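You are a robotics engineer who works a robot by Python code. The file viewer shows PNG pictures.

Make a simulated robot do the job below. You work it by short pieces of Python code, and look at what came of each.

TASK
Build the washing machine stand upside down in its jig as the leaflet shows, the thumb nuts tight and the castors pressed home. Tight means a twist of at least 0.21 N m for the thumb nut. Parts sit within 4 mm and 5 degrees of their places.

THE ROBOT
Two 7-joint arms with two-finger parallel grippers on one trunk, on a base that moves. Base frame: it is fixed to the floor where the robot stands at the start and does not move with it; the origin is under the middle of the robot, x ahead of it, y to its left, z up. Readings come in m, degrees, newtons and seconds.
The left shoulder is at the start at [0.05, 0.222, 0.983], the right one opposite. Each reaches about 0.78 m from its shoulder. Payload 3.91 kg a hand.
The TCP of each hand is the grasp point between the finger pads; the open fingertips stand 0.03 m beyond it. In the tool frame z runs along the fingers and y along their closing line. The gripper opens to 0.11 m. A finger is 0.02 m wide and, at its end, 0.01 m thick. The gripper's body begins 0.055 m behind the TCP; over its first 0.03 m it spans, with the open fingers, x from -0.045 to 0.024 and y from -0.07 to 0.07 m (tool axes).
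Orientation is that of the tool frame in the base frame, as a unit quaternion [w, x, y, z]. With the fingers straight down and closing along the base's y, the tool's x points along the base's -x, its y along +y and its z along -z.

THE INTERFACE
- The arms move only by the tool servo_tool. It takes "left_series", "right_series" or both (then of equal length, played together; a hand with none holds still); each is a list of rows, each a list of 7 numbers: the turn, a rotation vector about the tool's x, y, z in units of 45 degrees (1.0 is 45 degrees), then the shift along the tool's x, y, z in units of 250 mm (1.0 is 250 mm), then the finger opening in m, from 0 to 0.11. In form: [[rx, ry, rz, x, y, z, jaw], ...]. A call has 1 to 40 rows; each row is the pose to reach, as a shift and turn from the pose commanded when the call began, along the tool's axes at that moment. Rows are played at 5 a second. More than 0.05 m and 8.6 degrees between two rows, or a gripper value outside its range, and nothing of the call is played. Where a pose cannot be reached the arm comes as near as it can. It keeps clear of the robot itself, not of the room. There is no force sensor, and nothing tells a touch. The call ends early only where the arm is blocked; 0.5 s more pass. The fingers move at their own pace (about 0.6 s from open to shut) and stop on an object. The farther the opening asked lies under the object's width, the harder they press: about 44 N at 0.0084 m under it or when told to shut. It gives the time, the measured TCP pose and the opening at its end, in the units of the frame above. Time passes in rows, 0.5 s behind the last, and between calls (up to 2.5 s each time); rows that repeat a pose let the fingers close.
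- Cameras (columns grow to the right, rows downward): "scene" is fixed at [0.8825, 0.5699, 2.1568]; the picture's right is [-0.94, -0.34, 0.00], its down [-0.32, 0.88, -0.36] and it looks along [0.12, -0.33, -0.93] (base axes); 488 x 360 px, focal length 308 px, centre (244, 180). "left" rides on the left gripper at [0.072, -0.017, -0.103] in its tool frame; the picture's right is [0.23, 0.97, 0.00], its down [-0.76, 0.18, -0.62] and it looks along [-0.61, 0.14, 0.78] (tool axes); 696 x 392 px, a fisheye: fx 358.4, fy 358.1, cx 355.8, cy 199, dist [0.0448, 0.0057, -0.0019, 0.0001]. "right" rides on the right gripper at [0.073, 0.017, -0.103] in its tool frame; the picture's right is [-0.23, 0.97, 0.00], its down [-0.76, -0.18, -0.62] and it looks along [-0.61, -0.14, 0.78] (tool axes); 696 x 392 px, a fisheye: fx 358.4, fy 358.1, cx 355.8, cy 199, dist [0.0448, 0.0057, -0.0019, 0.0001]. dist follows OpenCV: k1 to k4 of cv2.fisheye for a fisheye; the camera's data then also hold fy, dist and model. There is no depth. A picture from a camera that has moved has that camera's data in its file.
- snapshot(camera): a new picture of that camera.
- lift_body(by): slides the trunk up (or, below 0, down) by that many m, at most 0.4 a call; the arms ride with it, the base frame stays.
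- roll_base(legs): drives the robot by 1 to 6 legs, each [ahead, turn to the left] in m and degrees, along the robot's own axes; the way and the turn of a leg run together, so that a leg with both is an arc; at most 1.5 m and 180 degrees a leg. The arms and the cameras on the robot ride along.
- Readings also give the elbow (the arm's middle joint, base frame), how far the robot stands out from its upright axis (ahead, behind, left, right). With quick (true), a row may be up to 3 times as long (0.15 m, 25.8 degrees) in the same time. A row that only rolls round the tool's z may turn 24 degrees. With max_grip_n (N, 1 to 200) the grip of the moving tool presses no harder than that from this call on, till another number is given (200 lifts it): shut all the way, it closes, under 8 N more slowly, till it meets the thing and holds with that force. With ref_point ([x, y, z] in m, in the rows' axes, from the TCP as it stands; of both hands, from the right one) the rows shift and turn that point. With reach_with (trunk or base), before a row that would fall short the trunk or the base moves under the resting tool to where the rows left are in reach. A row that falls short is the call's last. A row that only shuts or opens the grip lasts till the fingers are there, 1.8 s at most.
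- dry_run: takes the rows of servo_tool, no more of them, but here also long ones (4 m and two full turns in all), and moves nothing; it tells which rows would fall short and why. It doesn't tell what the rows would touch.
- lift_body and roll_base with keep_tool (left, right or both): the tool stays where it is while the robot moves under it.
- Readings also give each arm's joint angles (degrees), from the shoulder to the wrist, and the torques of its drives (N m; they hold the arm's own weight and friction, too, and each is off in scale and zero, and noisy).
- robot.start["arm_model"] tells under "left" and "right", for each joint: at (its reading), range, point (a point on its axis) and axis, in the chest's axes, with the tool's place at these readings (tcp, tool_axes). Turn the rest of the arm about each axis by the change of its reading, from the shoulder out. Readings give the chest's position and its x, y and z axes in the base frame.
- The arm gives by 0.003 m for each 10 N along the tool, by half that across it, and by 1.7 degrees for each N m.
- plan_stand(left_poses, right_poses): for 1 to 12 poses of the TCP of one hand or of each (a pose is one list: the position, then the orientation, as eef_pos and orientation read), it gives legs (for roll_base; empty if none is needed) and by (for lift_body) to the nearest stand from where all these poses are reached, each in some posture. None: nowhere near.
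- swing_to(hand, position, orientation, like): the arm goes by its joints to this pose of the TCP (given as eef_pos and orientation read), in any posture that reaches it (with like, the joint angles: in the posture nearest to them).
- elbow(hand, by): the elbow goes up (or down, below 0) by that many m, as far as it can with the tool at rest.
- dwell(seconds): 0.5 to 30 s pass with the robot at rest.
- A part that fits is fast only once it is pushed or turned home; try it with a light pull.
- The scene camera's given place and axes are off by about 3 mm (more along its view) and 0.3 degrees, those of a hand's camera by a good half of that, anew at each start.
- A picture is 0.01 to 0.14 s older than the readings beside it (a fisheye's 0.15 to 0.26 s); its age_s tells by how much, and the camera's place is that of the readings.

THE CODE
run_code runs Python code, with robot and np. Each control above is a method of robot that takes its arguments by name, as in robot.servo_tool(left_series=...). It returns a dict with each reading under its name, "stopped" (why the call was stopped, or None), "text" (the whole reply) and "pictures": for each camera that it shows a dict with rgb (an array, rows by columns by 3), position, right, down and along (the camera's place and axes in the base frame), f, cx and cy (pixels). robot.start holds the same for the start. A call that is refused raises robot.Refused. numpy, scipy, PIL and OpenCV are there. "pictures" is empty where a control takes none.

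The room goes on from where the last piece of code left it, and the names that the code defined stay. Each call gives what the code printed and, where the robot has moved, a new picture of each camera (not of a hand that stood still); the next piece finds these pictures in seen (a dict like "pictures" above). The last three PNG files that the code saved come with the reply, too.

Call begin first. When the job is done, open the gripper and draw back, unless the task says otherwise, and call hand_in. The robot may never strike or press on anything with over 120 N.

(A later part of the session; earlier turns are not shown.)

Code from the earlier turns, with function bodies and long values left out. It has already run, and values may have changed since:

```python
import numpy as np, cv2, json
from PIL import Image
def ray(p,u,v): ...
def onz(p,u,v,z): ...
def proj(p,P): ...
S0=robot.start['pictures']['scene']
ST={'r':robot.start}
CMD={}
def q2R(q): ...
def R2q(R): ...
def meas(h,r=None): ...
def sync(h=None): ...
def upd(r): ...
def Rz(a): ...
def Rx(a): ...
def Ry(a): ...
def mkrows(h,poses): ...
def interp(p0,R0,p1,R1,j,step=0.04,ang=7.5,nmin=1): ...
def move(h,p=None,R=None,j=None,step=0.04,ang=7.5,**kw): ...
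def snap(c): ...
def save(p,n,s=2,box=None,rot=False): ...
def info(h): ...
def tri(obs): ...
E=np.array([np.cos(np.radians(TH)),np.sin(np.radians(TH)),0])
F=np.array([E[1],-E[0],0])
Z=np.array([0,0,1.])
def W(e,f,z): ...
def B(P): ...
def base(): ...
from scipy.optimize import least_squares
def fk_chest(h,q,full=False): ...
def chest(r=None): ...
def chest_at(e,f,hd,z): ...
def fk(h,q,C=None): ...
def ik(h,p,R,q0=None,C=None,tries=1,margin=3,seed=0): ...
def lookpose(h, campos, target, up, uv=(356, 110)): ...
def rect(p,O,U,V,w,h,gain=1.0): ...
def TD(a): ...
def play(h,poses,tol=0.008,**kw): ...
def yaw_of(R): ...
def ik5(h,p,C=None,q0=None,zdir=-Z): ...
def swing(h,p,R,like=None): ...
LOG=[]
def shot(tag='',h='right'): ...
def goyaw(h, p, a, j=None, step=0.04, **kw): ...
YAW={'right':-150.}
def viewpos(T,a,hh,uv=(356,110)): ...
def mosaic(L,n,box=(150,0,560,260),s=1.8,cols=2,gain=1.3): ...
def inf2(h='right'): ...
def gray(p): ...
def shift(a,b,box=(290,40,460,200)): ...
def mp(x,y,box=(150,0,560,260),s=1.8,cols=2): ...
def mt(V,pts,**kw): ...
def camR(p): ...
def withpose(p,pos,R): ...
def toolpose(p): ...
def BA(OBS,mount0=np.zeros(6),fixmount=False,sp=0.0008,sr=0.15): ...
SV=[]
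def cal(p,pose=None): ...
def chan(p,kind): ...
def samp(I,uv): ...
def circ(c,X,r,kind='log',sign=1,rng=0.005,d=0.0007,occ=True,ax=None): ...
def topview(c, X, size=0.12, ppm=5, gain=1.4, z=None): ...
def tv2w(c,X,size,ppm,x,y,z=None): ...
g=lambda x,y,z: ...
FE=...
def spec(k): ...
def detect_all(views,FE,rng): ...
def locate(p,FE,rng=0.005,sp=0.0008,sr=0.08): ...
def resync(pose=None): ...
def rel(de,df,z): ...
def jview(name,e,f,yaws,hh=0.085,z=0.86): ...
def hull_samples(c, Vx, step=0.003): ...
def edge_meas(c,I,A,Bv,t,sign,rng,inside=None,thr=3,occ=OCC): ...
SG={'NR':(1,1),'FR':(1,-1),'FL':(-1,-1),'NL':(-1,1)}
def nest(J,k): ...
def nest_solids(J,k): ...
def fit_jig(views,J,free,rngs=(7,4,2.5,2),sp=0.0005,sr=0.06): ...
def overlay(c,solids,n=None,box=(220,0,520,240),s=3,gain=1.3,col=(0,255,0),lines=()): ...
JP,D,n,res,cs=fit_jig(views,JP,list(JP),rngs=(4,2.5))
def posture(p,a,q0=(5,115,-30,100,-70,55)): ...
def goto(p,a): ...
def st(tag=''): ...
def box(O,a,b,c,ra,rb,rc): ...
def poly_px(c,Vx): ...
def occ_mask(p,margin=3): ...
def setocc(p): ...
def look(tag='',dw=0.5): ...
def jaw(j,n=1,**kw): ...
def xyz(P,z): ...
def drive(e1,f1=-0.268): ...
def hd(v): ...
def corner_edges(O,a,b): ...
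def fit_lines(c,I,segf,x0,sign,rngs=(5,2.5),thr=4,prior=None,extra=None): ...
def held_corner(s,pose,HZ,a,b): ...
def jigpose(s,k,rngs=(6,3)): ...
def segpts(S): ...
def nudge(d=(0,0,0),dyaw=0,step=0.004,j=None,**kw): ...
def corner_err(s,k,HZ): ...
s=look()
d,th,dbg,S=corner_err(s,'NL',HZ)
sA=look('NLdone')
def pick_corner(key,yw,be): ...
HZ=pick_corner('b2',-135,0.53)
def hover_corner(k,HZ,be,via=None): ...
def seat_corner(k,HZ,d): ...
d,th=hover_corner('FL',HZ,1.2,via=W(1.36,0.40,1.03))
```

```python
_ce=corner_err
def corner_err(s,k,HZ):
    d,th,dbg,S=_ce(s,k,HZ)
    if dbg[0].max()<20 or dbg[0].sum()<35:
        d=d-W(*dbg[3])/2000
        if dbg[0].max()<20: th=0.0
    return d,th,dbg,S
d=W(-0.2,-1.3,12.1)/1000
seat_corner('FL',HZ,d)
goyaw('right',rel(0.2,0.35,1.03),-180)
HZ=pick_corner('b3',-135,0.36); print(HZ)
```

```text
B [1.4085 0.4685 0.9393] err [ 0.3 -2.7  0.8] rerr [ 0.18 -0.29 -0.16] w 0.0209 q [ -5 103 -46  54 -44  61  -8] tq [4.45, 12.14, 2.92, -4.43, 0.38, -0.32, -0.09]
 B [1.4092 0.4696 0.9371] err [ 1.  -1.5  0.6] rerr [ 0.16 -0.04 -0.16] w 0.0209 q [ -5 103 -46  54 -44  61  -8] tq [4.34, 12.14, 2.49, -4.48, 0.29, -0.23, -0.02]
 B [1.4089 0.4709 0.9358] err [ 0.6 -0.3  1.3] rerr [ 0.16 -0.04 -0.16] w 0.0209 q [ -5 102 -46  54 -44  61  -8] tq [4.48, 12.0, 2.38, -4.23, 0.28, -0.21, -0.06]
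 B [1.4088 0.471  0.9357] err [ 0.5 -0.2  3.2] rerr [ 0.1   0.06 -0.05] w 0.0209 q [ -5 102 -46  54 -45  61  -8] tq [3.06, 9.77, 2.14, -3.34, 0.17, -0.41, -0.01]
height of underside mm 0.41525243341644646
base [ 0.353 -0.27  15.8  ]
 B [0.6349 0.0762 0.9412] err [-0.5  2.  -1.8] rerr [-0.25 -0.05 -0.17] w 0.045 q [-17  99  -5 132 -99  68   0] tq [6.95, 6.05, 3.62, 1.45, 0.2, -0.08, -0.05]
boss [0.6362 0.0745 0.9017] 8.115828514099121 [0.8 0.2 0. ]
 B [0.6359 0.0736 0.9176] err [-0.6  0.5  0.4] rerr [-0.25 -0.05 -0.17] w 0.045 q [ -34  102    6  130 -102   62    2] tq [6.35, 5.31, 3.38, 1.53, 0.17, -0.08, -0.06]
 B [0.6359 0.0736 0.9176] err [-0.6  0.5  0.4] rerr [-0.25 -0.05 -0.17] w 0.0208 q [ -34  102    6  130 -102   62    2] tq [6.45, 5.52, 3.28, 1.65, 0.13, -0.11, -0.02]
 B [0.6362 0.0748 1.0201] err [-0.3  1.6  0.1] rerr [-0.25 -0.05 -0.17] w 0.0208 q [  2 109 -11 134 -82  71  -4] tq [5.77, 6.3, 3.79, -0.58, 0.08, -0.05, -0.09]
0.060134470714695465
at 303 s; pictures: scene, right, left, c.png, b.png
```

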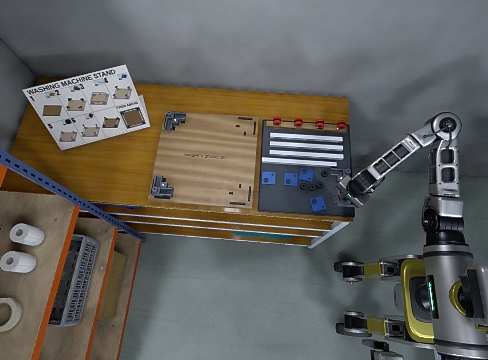

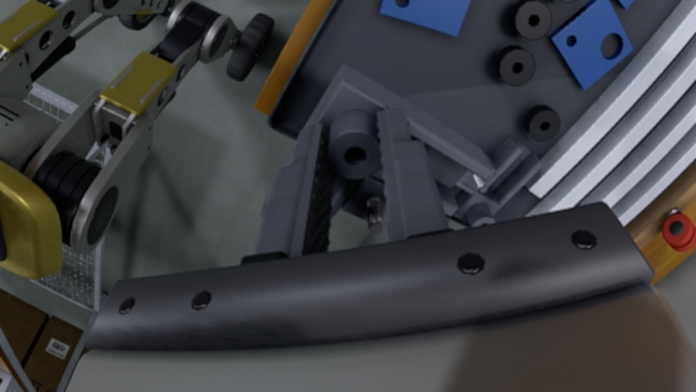

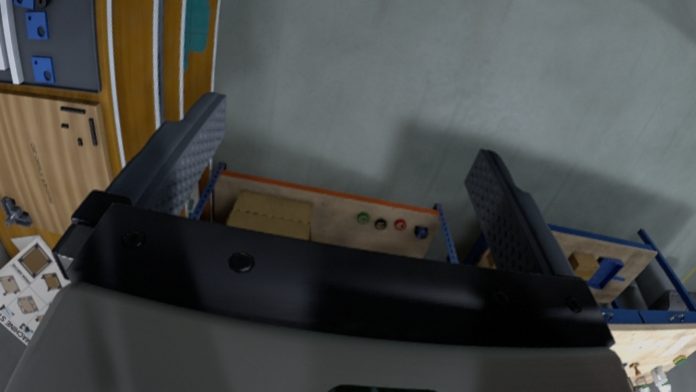

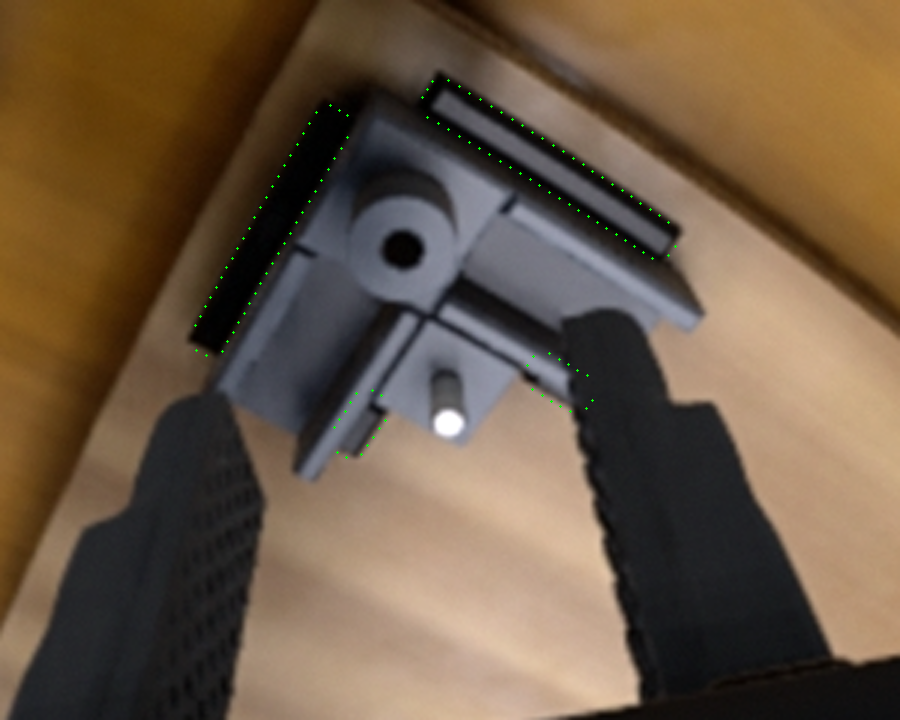

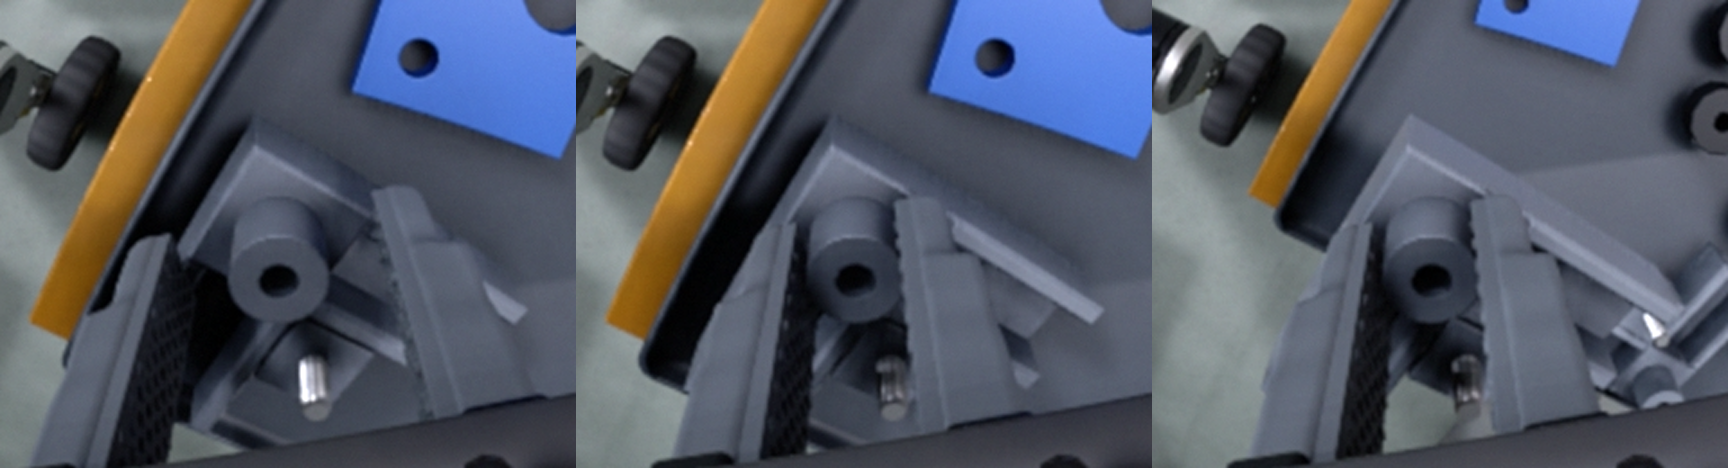

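```python
d,th=hover_corner('NR',HZ,0.72)
assert abs(th)<1
seat_corner('NR',HZ,d)
```

```text
base [ 0.714 -0.267 15.4  ]
 B [1.031  0.0855 0.9606] err [ 0.1 -0.8 -0.3] rerr [ 0.    0.   -0.03] w 0.0208 q [-29 112   6 125 -87  59 -94] tq [8.83, 4.83, 3.8, 0.06, 0.16, -0.09, -0.04]
[ 1.3  0.4 24.4] 0.06372335659141838 (array([53, 14]), array([39, 35]), array([-0.49, -0.37]), array([-0.5, -0.9,  0. ]))
[-0.4  0.4 12.8] 0.22291385236260255 (array([47, 13]), array([40, 37]), array([ 0.19, -0.25]), array([-0.2, -0.9,  0. ]))
 B [1.0307 0.0864 0.9497] err [1.2 0.5 0.2] rerr [0.   0.   0.04] w 0.0208 q [-32 112   6 125 -89  57 -93] tq [8.95, 4.83, 3.72, 0.22, 0.14, -0.09, -0.06]
 B [1.0299 0.0856 0.9397] err [0.1 0.  0. ] rerr [-0.06  0.1   0.04] w 0.0208 q [-35 112   7 124 -91  55 -92] tq [8.57, 4.48, 3.25, 1.11, 0.32, 0.02, -0.05]
 B [1.0298 0.0851 0.9387] err [ 0.  -0.5  1. ] rerr [-0.06  0.1   0.04] w 0.0208 q [-35 113   7 124 -91  55 -92] tq [7.98, 5.3, 3.5, 0.36, 0.38, 0.0, -0.13]
 B [1.0292 0.0847 0.9369] err [-0.6 -0.9  1.2] rerr [-0.16  0.04  0.04] w 0.0208 q [-36 113   8 124 -91  55 -92] tq [6.82, 4.49, 3.2, 0.05, 0.13, -0.37, -0.09]
 B [1.0292 0.0847 0.9369] err [-0.6 -0.9  3.2] rerr [-0.16  0.04  0.04] w 0.0208 q [-36 113   8 124 -91  55 -92] tq [6.58, 4.15, 2.72, 0.31, 0.09, -0.59, 0.02]
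height of underside mm 1.3883893469885944
at 319 s; pictures: scene, right, left, a.png, c.png
```

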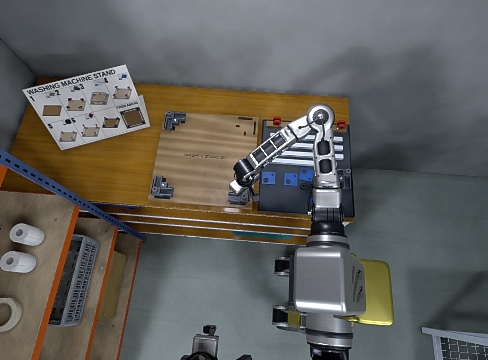

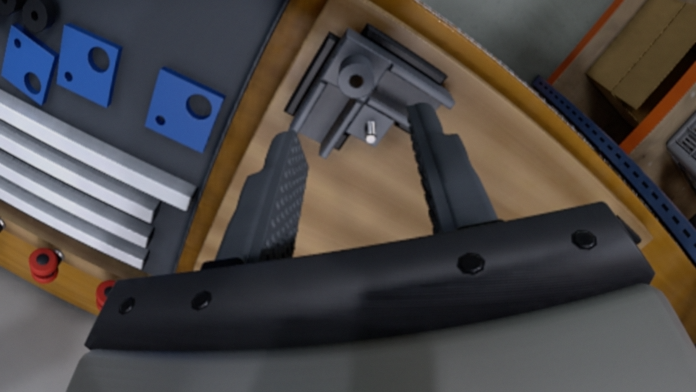

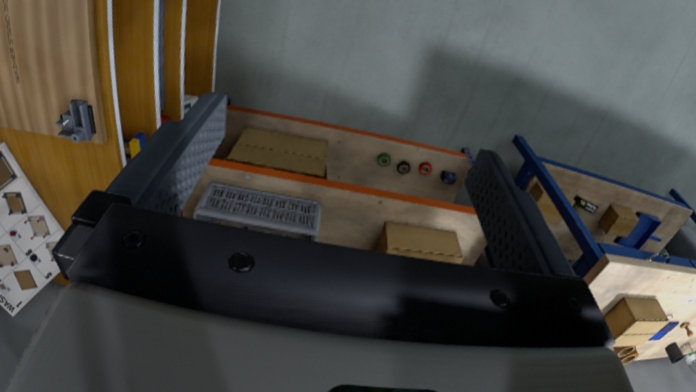

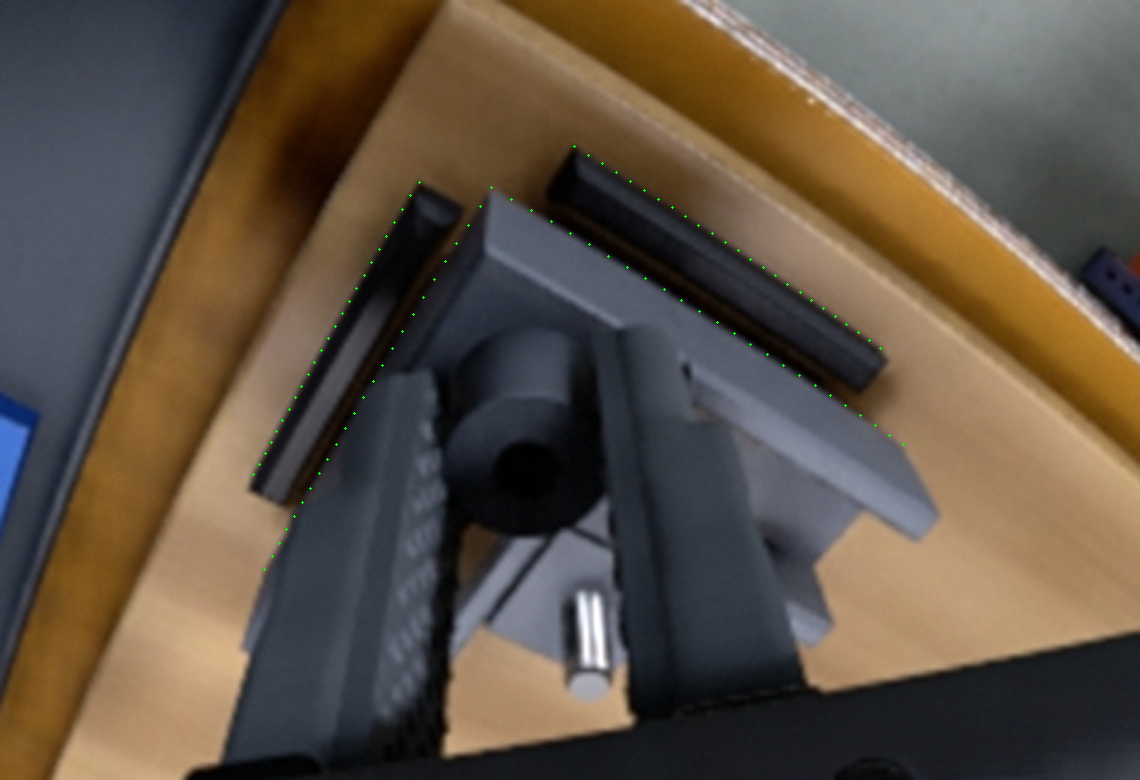

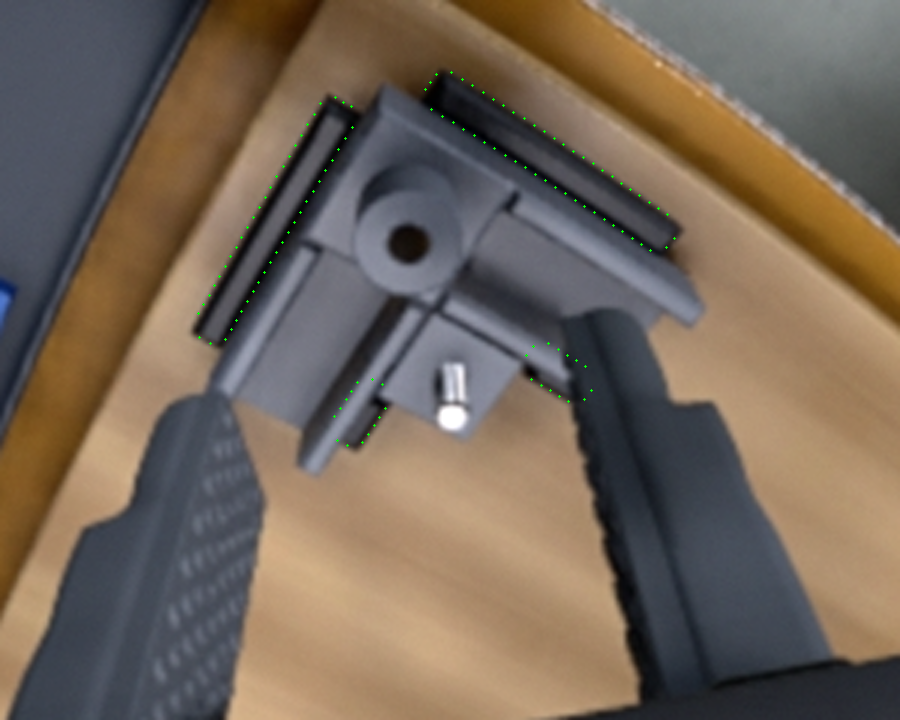

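```python
goyaw('right',rel(0.22,0.25,1.03),-180)
HZ=pick_corner('b4',-315,0.37); print(HZ)
d,th=hover_corner('FR',HZ,0.84,via=W(1.03,0.40,1.04))
```

```text
base [ 0.37  -0.272 15.7  ]
 B [0.5814 0.243  0.9431] err [0.9 0.7 0.1] rerr [ 0.33 -0.09 -0.07] w 0.0451 q [  9 124 -59 118 -69  37 130] tq [3.52, 8.32, 2.17, -1.25, 0.14, -0.06, -0.05]
boss [0.5812 0.2426 0.9017] 9.91893482208252 [0.7 0.4 0. ]
 B [0.5804 0.2422 0.9166] err [0.6 0.3 0.9] rerr [ 0.33 -0.09 -0.07] w 0.0451 q [  5 120 -58 116 -74  33 134] tq [4.59, 8.4, 2.25, -1.26, 0.19, -0.01, -0.1]
 B [0.5805 0.2423 0.9166] err [0.7 0.4 0.9] rerr [ 0.33 -0.09 -0.07] w 0.0208 q [  5 120 -58 116 -73  33 134] tq [3.74, 8.11, 2.2, -0.67, 0.23, -0.05, -0.07]
 B [0.5798 0.2406 1.0196] err [ 0.  -1.2 -0.4] rerr [ 0.33 -0.09 -0.07] w 0.0208 q [ 17 135 -56 120 -58  47 122] tq [2.51, 6.89, 2.78, -2.79, 0.13, -0.04, 0.01]
0.05929491757510752
base [ 0.846 -0.264 16.   ]
 B [1.0271 0.4649 0.9578] err [-0.3 -1.1 -2.2] rerr [0.   0.   0.19] w 0.0208 q [  6 108 -61  60 -39  59  78] tq [3.84, 12.34, 2.12, -4.65, 0.16, -0.02, -0.04]
[-0.9 -1.2 22.6] -0.31946861633629886 (array([ 0, 53]), array([22, 39]), array([0.03, 0.22]), array([-0.9, -0. ,  0. ]))
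[ 0.  -0.2 15.4] -0.1765326069901569 (array([ 0, 51]), array([21, 40]), array([0.17, 0.1 ]), array([-0.9, -0. ,  0. ]))
 B [1.0276 0.4661 0.9513] err [-0.7 -1.2  0.9] rerr [ 0.    0.   -0.13] w 0.0208 q [  5 107 -61  59 -40  58  78] tq [3.59, 12.48, 2.2, -4.48, 0.17, -0.05, -0.07]
at 348 s; pictures: scene, right, left, b.png, a.png
```

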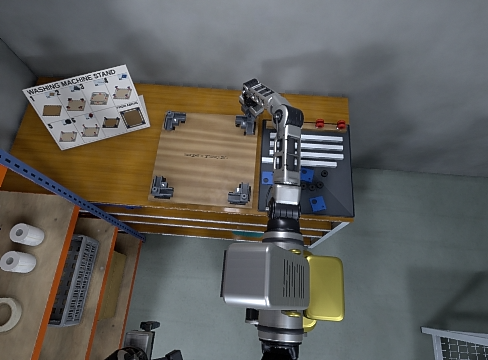

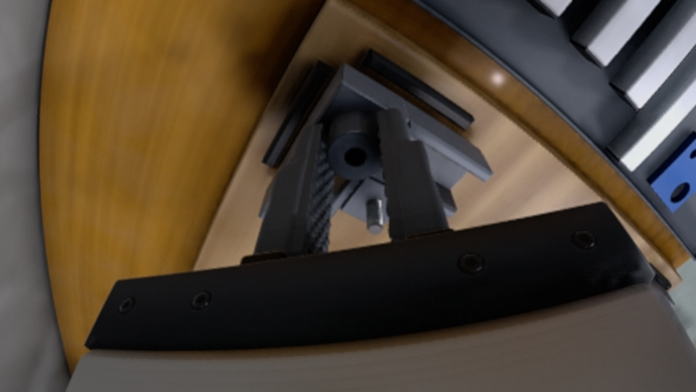

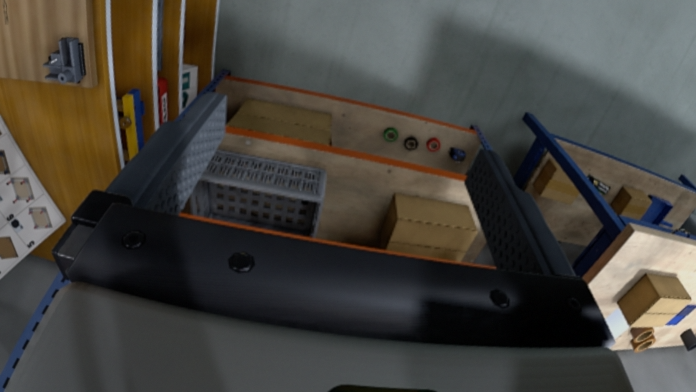

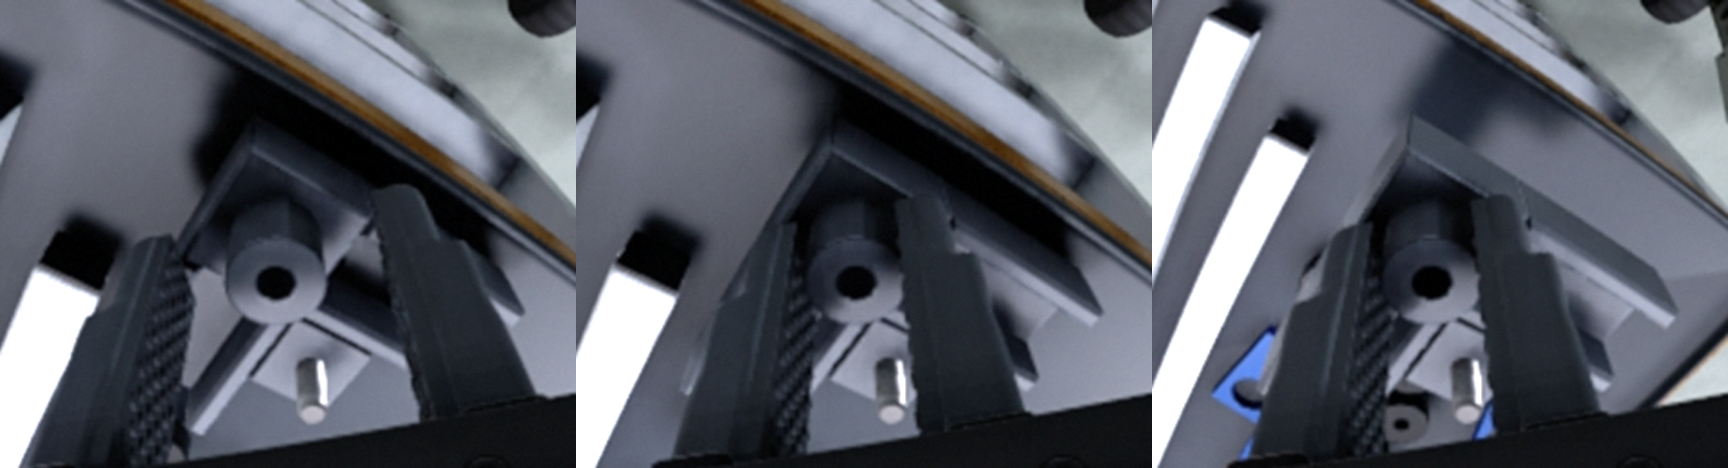

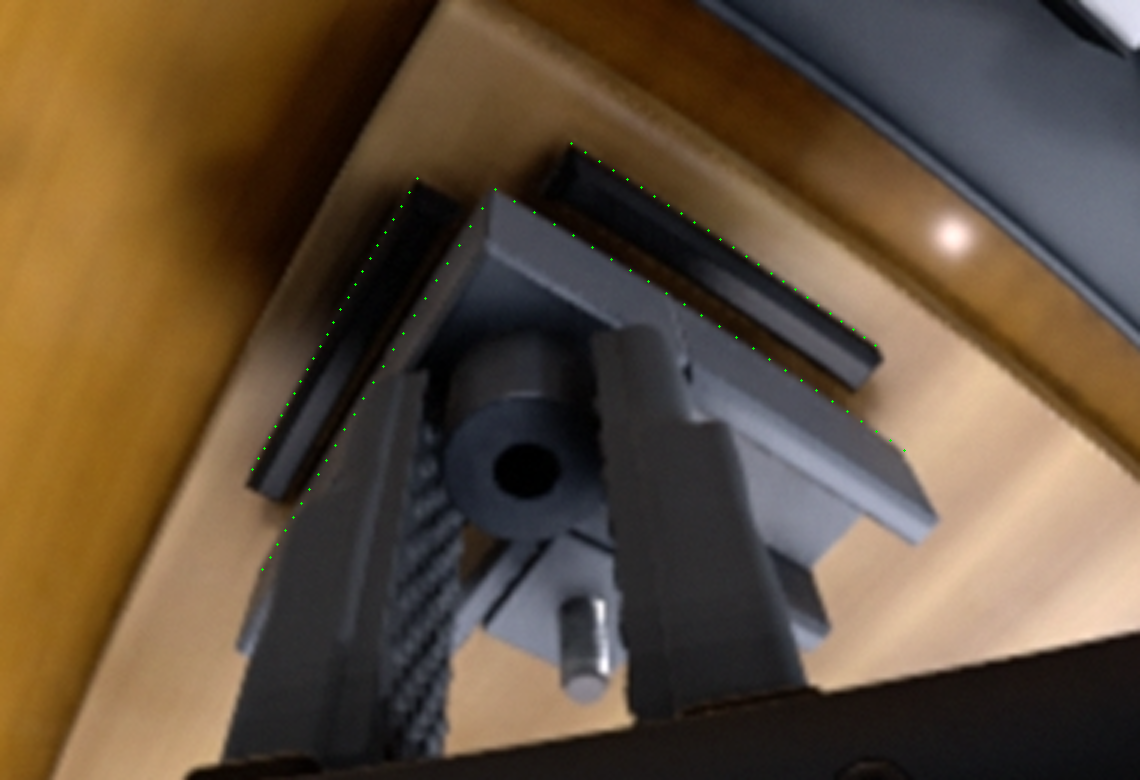

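```python
seat_corner('FR',HZ,d)
goyaw('right',W(1.03,0.36,1.04),-225,j=0.11)
drive(0.62)
BV=[]
for (e,f),a,hh in [((0.95,0.34),-180,0.13),((0.95,0.34),-270,0.13),((0.80,0.34),-270,0.2),((0.64,0.34),-270,0.14),((0.64,0.34),-180,0.14)]:
    p=viewpos(W(e,f,0.877),a,hh,uv=(362,115))
    if e<0.7 and base()[0]>0.5: drive(0.45)
    goyaw('right',p,a,step=0.03); BV.append(look('bars')); st()
ims=[topview(cal(BV[i]),W(e,0.35,0.877),0.2,4,1.0) for i,e in ((0,0.95),(1,0.95),(3,0.64),(4,0.64))]
Image.fromarray(np.vstack([np.hstack(ims[:2]),np.hstack(ims[2:])])).save('a.png')
```

```text
B [1.0275 0.467  0.9379] err [-0.8 -0.5 -0.1] rerr [ 0.11 -0.03 -0.03] w 0.0208 q [  5 105 -60  57 -40  58  78] tq [3.95, 12.5, 2.31, -5.93, 0.03, -0.61, -0.03]
 B [1.0285 0.4674 0.9362] err [ 0.2 -0.1  0.2] rerr [ 0.22 -0.06 -0.03] w 0.0208 q [  5 104 -60  57 -40  58  78] tq [4.05, 12.09, 1.8, -5.62, -0.09, -0.92, 0.02]
 B [1.0277 0.4671 0.9353] err [-0.6 -0.4  1.3] rerr [ 0.    0.   -0.03] w 0.0208 q [  4 104 -60  57 -41  58  78] tq [2.83, 11.2, 1.76, -5.42, -0.05, -0.85, -0.01]
 B [1.0277 0.4671 0.9353] err [-0.6 -0.4  3.3] rerr [ 0.    0.   -0.03] w 0.0208 q [  4 104 -60  57 -41  58  78] tq [3.27, 10.61, 1.53, -3.23, 0.24, -0.63, -0.01]
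height of underside mm 0.38220113818510093
base [ 0.621 -0.269 14.9  ]
 B [0.9864 0.343  1.0071] err [ 1.5 -1.5  0.1] rerr [0.11 0.02 0.1 ] w 0.1097 q [  32   74  -14   69 -110  102  -18] tq [8.72, 8.83, 4.01, 3.46, 0.22, -0.12, 0.01]
 B [0.9485 0.3751 1.0096] err [2.9 0.2 2.6] rerr [-0.02  0.16 -0.06] w 0.1097 q [  13   79    1   68 -105   99   67] tq [7.08, 10.08, 4.16, 2.41, 0.12, -0.03, -0.04]
 B [0.7895 0.4104 1.0768] err [ 0.1  3.2 -0.2] rerr [-0.02  0.16  0.01] w 0.1097 q [ -51   68   83   79 -110  115   53] tq [2.14, 6.55, 3.82, 3.43, 0.09, -0.08, -0.05]
base [ 0.447 -0.268 16.3  ]
 B [0.6321 0.3761 1.0172] err [-2.6 -3.4  0.2] rerr [-0.07 -0.09  0.26] w 0.1097 q [ -50   60   74   90 -110  109   60] tq [0.86, 6.73, 4.33, 2.86, 0.11, -0.05, -0.07]
 B [0.6806 0.3433 1.0149] err [ 1.2 -2.  -2.1] rerr [-0.05  0.34  0.21] w 0.1097 q [ -53   66   69   94 -104  104  -19] tq [2.63, 5.94, 4.64, 2.23, 0.15, -0.09, -0.02]
at 378 s; pictures: scene, right, left, c.png, a.png
```

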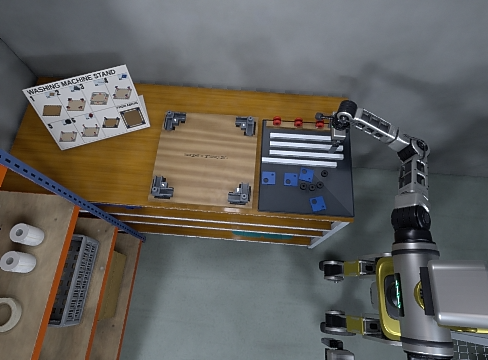

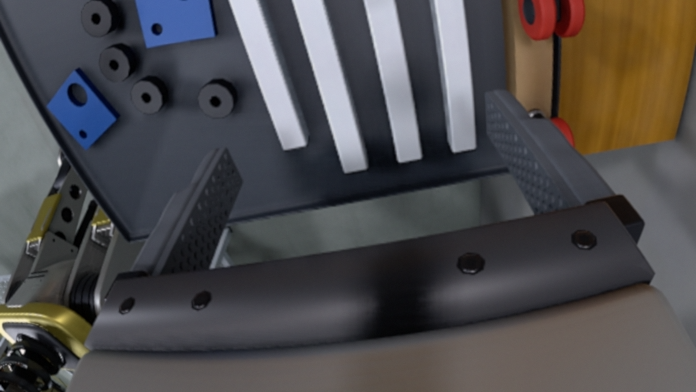

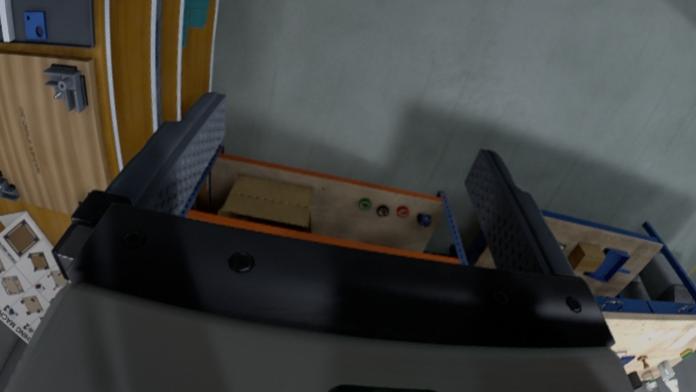

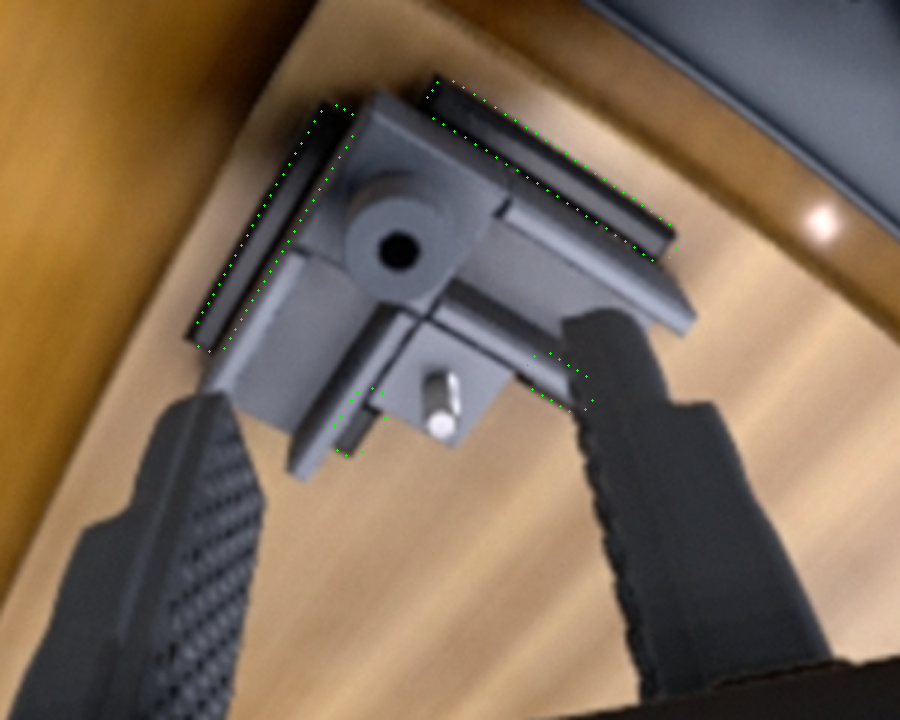

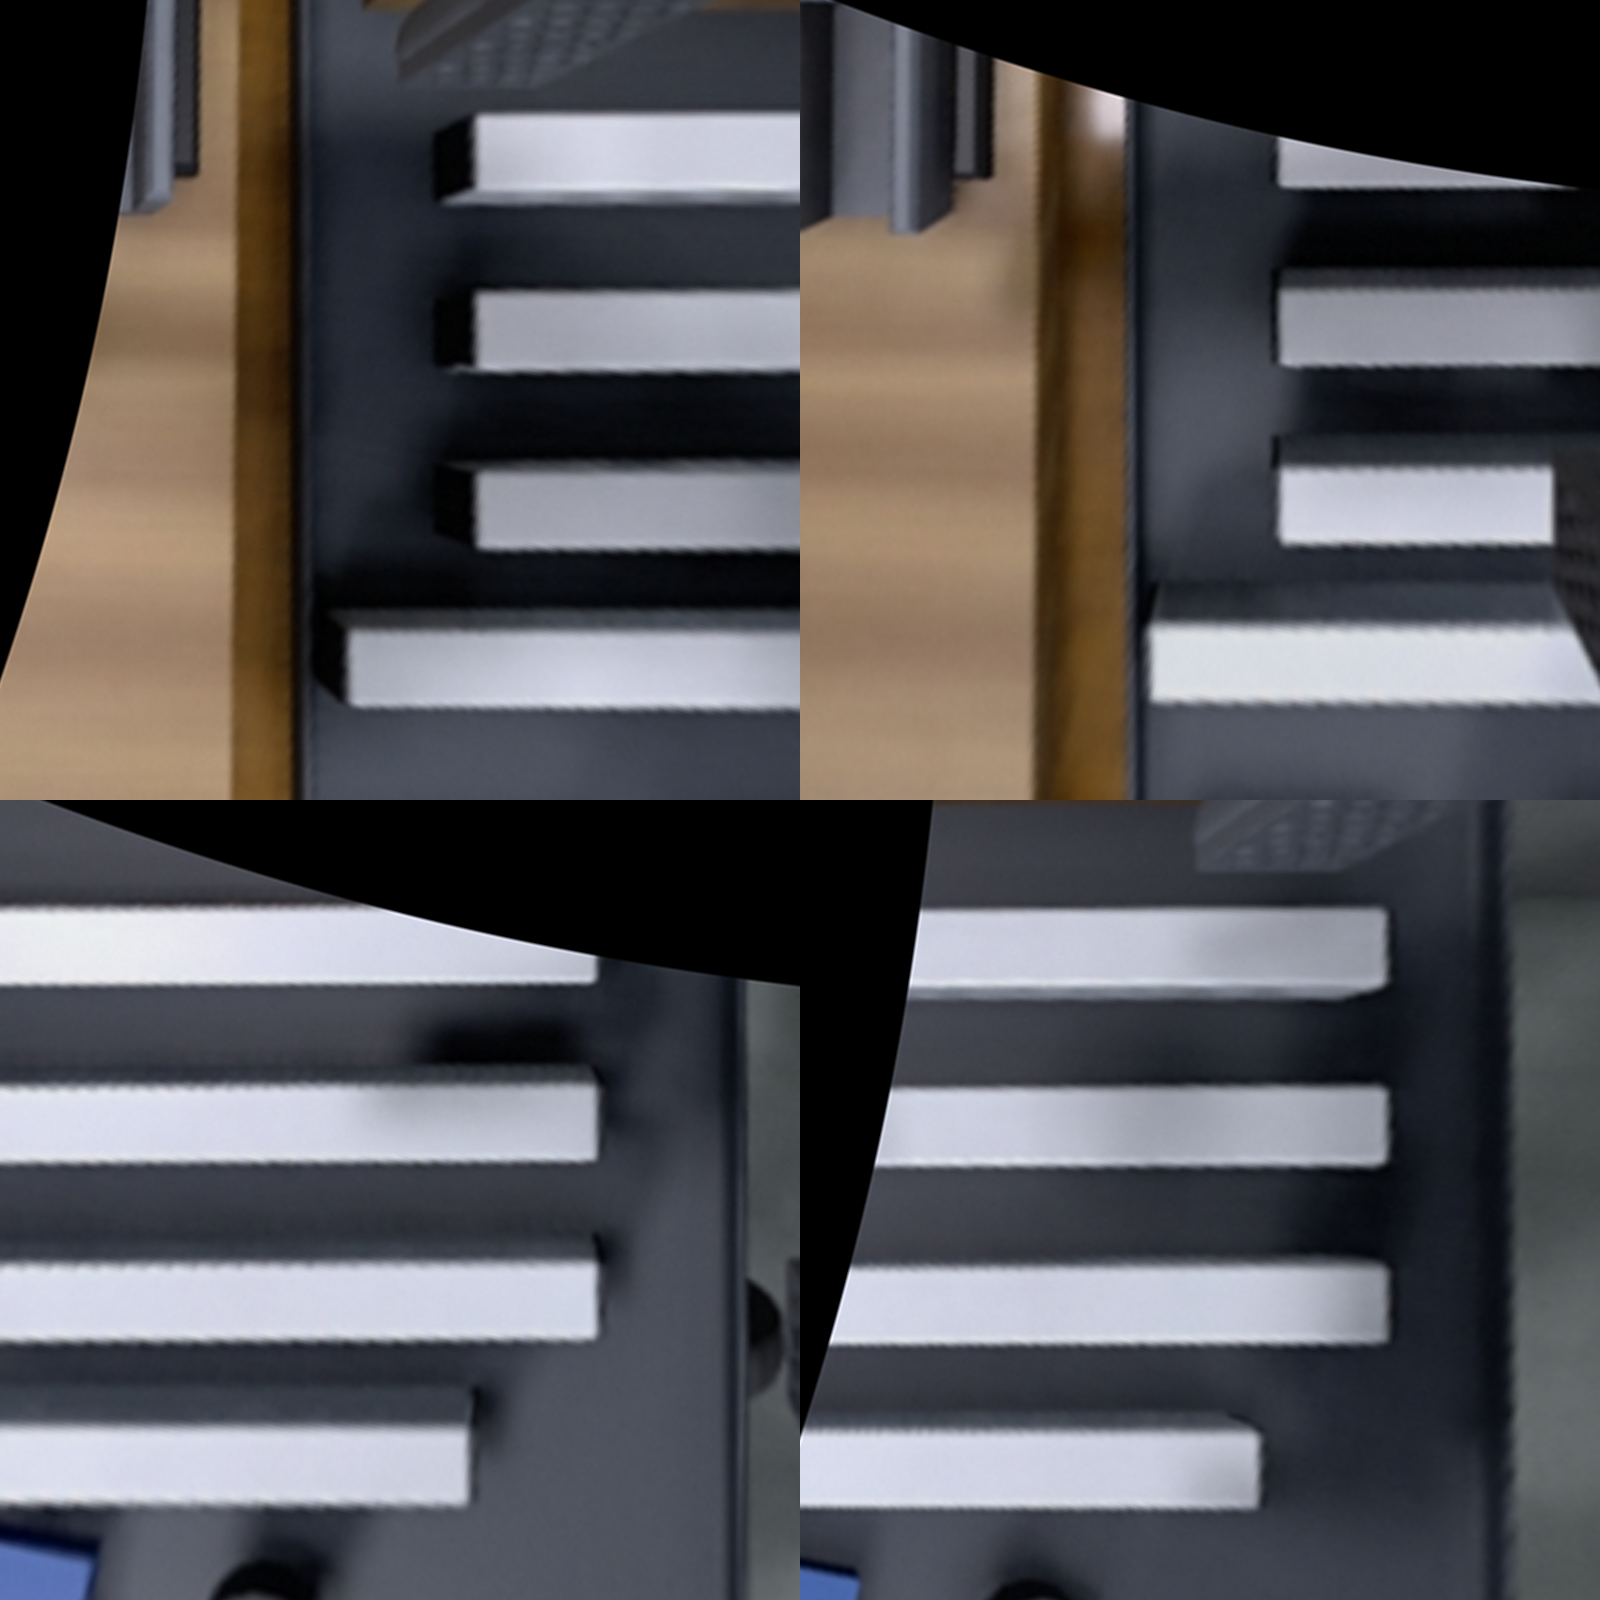

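```python
def bar_segs(x,c):
    e,f,th,z,L,w=x; R=Rz(th); u=R@E; v=R@F; C=W(e/1000,f/1000,z/1000); L=L/2000; w=w/2000; S=[]
    for sg in (-1,1):
        S.append((C+u*sg*L-v*w*.8,C+u*sg*L+v*w*.8,C))
    for sg in (-1,1):
        for l0,l1 in ((-1,-.5),(-.5,0),(0,.5),(.5,1)):
            S.append((C+u*L*l0+v*sg*w,C+u*L*l1+v*sg*w,C+u*L*(l0+l1)/2))
    return S
def fit_bar(views,x0):
    x=np.array(x0,float); D=np.zeros((len(views),3))
    for rng in (4,2):
        MM=[]
        for p,d in zip(views,D):
            t,R=toolpose(p); c=cal(p,(t+d/1000,R)); I=chan(p,'g'); oc=occ_mask(p); M=[]
            for si,(A,Bv,ins) in enumerate(bar_segs(x,c)):
                if si>1 and (c['position']-A)@(0.5*(A+Bv)-ins)>0: continue
                for t_ in np.linspace(.1,.9,6):
                    o=edge_meas(c,I,A,Bv,t_,-1,rng,ins,thr=12,occ=oc)
                    if o: M.append((si,t_,*o[0],*o[1]))
            MM.append(np.array(M).reshape(-1,6))
        def f(y):
            r=[]; D2=y[6:].reshape(-1,3); S=np.array(bar_segs(y[:6],None))
            for p,d,M,(t,R) in zip(views,D2,MM,TPs):
                if len(M)==0: continue
                c=cal(p,(t+d/1000,R)); si=M[:,0].astype(int); X=S[si,0]+(S[si,1]-S[si,0])*M[:,1:2]
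                r.append(((proj(c,X)-M[:,2:4])*M[:,4:6]).sum(1)/0.5)
            return np.r_[np.concatenate(r),D2.ravel()/0.55]
        TPs=[toolpose(p) for p in views]
        s_=least_squares(f,np.r_[x,D.ravel()],loss='soft_l1'); x=s_.x[:6]; D=s_.x[6:].reshape(-1,3)
    return x,[len(m) for m in MM]
BARS=[]
for e,f in ((793.3,283.8),(761.3,323.8),(761.3,368),(761.3,412.5)):
    x,n=fit_bar(BV+[SV[i] for i in (0,3,4,5,6,8,9,11,12)],[e,f,0,875.5,340,20]); BARS.append(x); print(x.round(2),n)
CP={}
for k in SG:
    p=[q for q in LOG if q['tag']==k+'done'][-1]; setocc(p); O,a,b=nest(JP,k)
    o=circ(cal(p),O+Z*0.0455,0.00375); 
    d,th,dbg,S=_ce(p,k,0.06) if False else (0,0,0,0)
    def segf(x):
        O2=O+W(x[0],x[1],0)/1000; g=JP['g']+JP['t']
        return [(O2+u*JP['a0']-v*g,O2+u*JP['a1']-v*g,O2) for u,v in ((a,b),(b,a))]
    x,n2,r2=fit_lines(cal(p),p['rgb'][...,0].astype(np.float32),segf,[0,0],1,rngs=(4,2),prior=np.array([2.,2]))
    print(k,(B(o[0]-O)*1000).round(1),x.round(1),n2); CP[k]=xyz(o[0]-W(x[0],x[1],0)/1000,O[2]); print('   ',(B(CP[k]-O)*1000).round(1))
```

```text
[ 7.9303e+02  2.8244e+02 -2.1000e-01  8.7504e+02  3.3886e+02  2.0020e+01] [15, 23, 19, 28, 14, 21, 8, 5, 5, 5, 14, 36, 21, 15]
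[7.6051e+02 3.2327e+02 1.6000e-01 8.7479e+02 3.3890e+02 2.0210e+01] [13, 21, 31, 31, 16, 20, 9, 7, 7, 9, 12, 23, 16, 5]
[7.6057e+02 3.6826e+02 1.9000e-01 8.7488e+02 3.3871e+02 2.0070e+01] [20, 25, 36, 36, 24, 15, 0, 11, 11, 11, 0, 9, 14, 10]
[7.6083e+02 4.1331e+02 2.0000e-01 8.7531e+02 3.3817e+02 1.9610e+01] [13, 7, 33, 31, 14, 13, 0, 12, 12, 12, 0, 0, 11, 16]
NR [ 0.2  0.5 45.5] [0.5 0. ] [31 29]
    [-0.3  0.5  0. ]
FR [ 1.   1.9 45.5] [0.3 1.3] [29 31]
    [0.7 0.6 0. ]
FL [ 0.7  0.5 45.5] [0.2 0.7] [31 29]
    [ 0.5 -0.2  0. ]
NL [ 0.   1.1 45.5] [-0.2  0.6] [29 31]
    [0.2 0.5 0. ]
at 378 s; pictures: none, as the robot has not moved
```

```python
for u,v in ((820,120),(950,130),(1080,138),(1208,143)): print(B(onz(S0,u/6+140,v/6+100,0.91)).round(3))
CV=[]
goto(W(0.66,0.36,1.04),-180)
for (e,f),a,hh in [((0.67,0.47),-90,0.11),((0.67,0.47),-180,0.11),((0.67,0.47),-270,0.11),((0.65,0.47),-330,0.11)]:
    p=viewpos(W(e,f,0.9),a,hh,uv=(362,115))
    if a==-90: goto(p,a)
    else: goyaw('right',p,a,step=0.03)
    CV.append(look('cast')); st()
mosaic(CV,'a.png',box=(240,10,500,230),s=3,gain=1.3)
```

```text
[0.909 0.481 0.91 ]
[0.807 0.479 0.91 ]
[0.706 0.479 0.91 ]
[0.607 0.482 0.91 ]
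 B [0.6727 0.444  1.0091] err [-0.  -0.4 -0.9] rerr [-0.09  0.07  0.26] w 0.1097 q [   4  112  -51   63  -45   65 -139] tq [4.71, 11.69, 2.53, -3.81, 0.16, -0.07, 0.01]
 B [0.6969 0.4726 1.0114] err [ 1.3 -0.1  1.4] rerr [ 0.24 -0.08 -0.13] w 0.1097 q [-24 110 -32  46 -33  70 -57] tq [6.28, 10.49, 1.38, -4.92, 0.17, -0.1, -0.1]
 B [0.668  0.4953 1.0106] err [ 0.7 -0.3  0.6] rerr [0.16 0.02 0.1 ] w 0.1097 q [-35 110 -36  36 -18  71  23] tq [5.93, 10.34, 0.74, -5.92, 0.12, -0.1, -0.08]
 B [0.6268 0.4796 1.0098] err [ 0.3 -0.8 -0.2] rerr [-0.1   0.13  0.01] w 0.1097 q [-26 118 -61  53   0  62  73] tq [4.48, 10.1, -0.28, -6.04, 0.09, -0.05, -0.04]
at 395 s; pictures: scene, right, a.png
```

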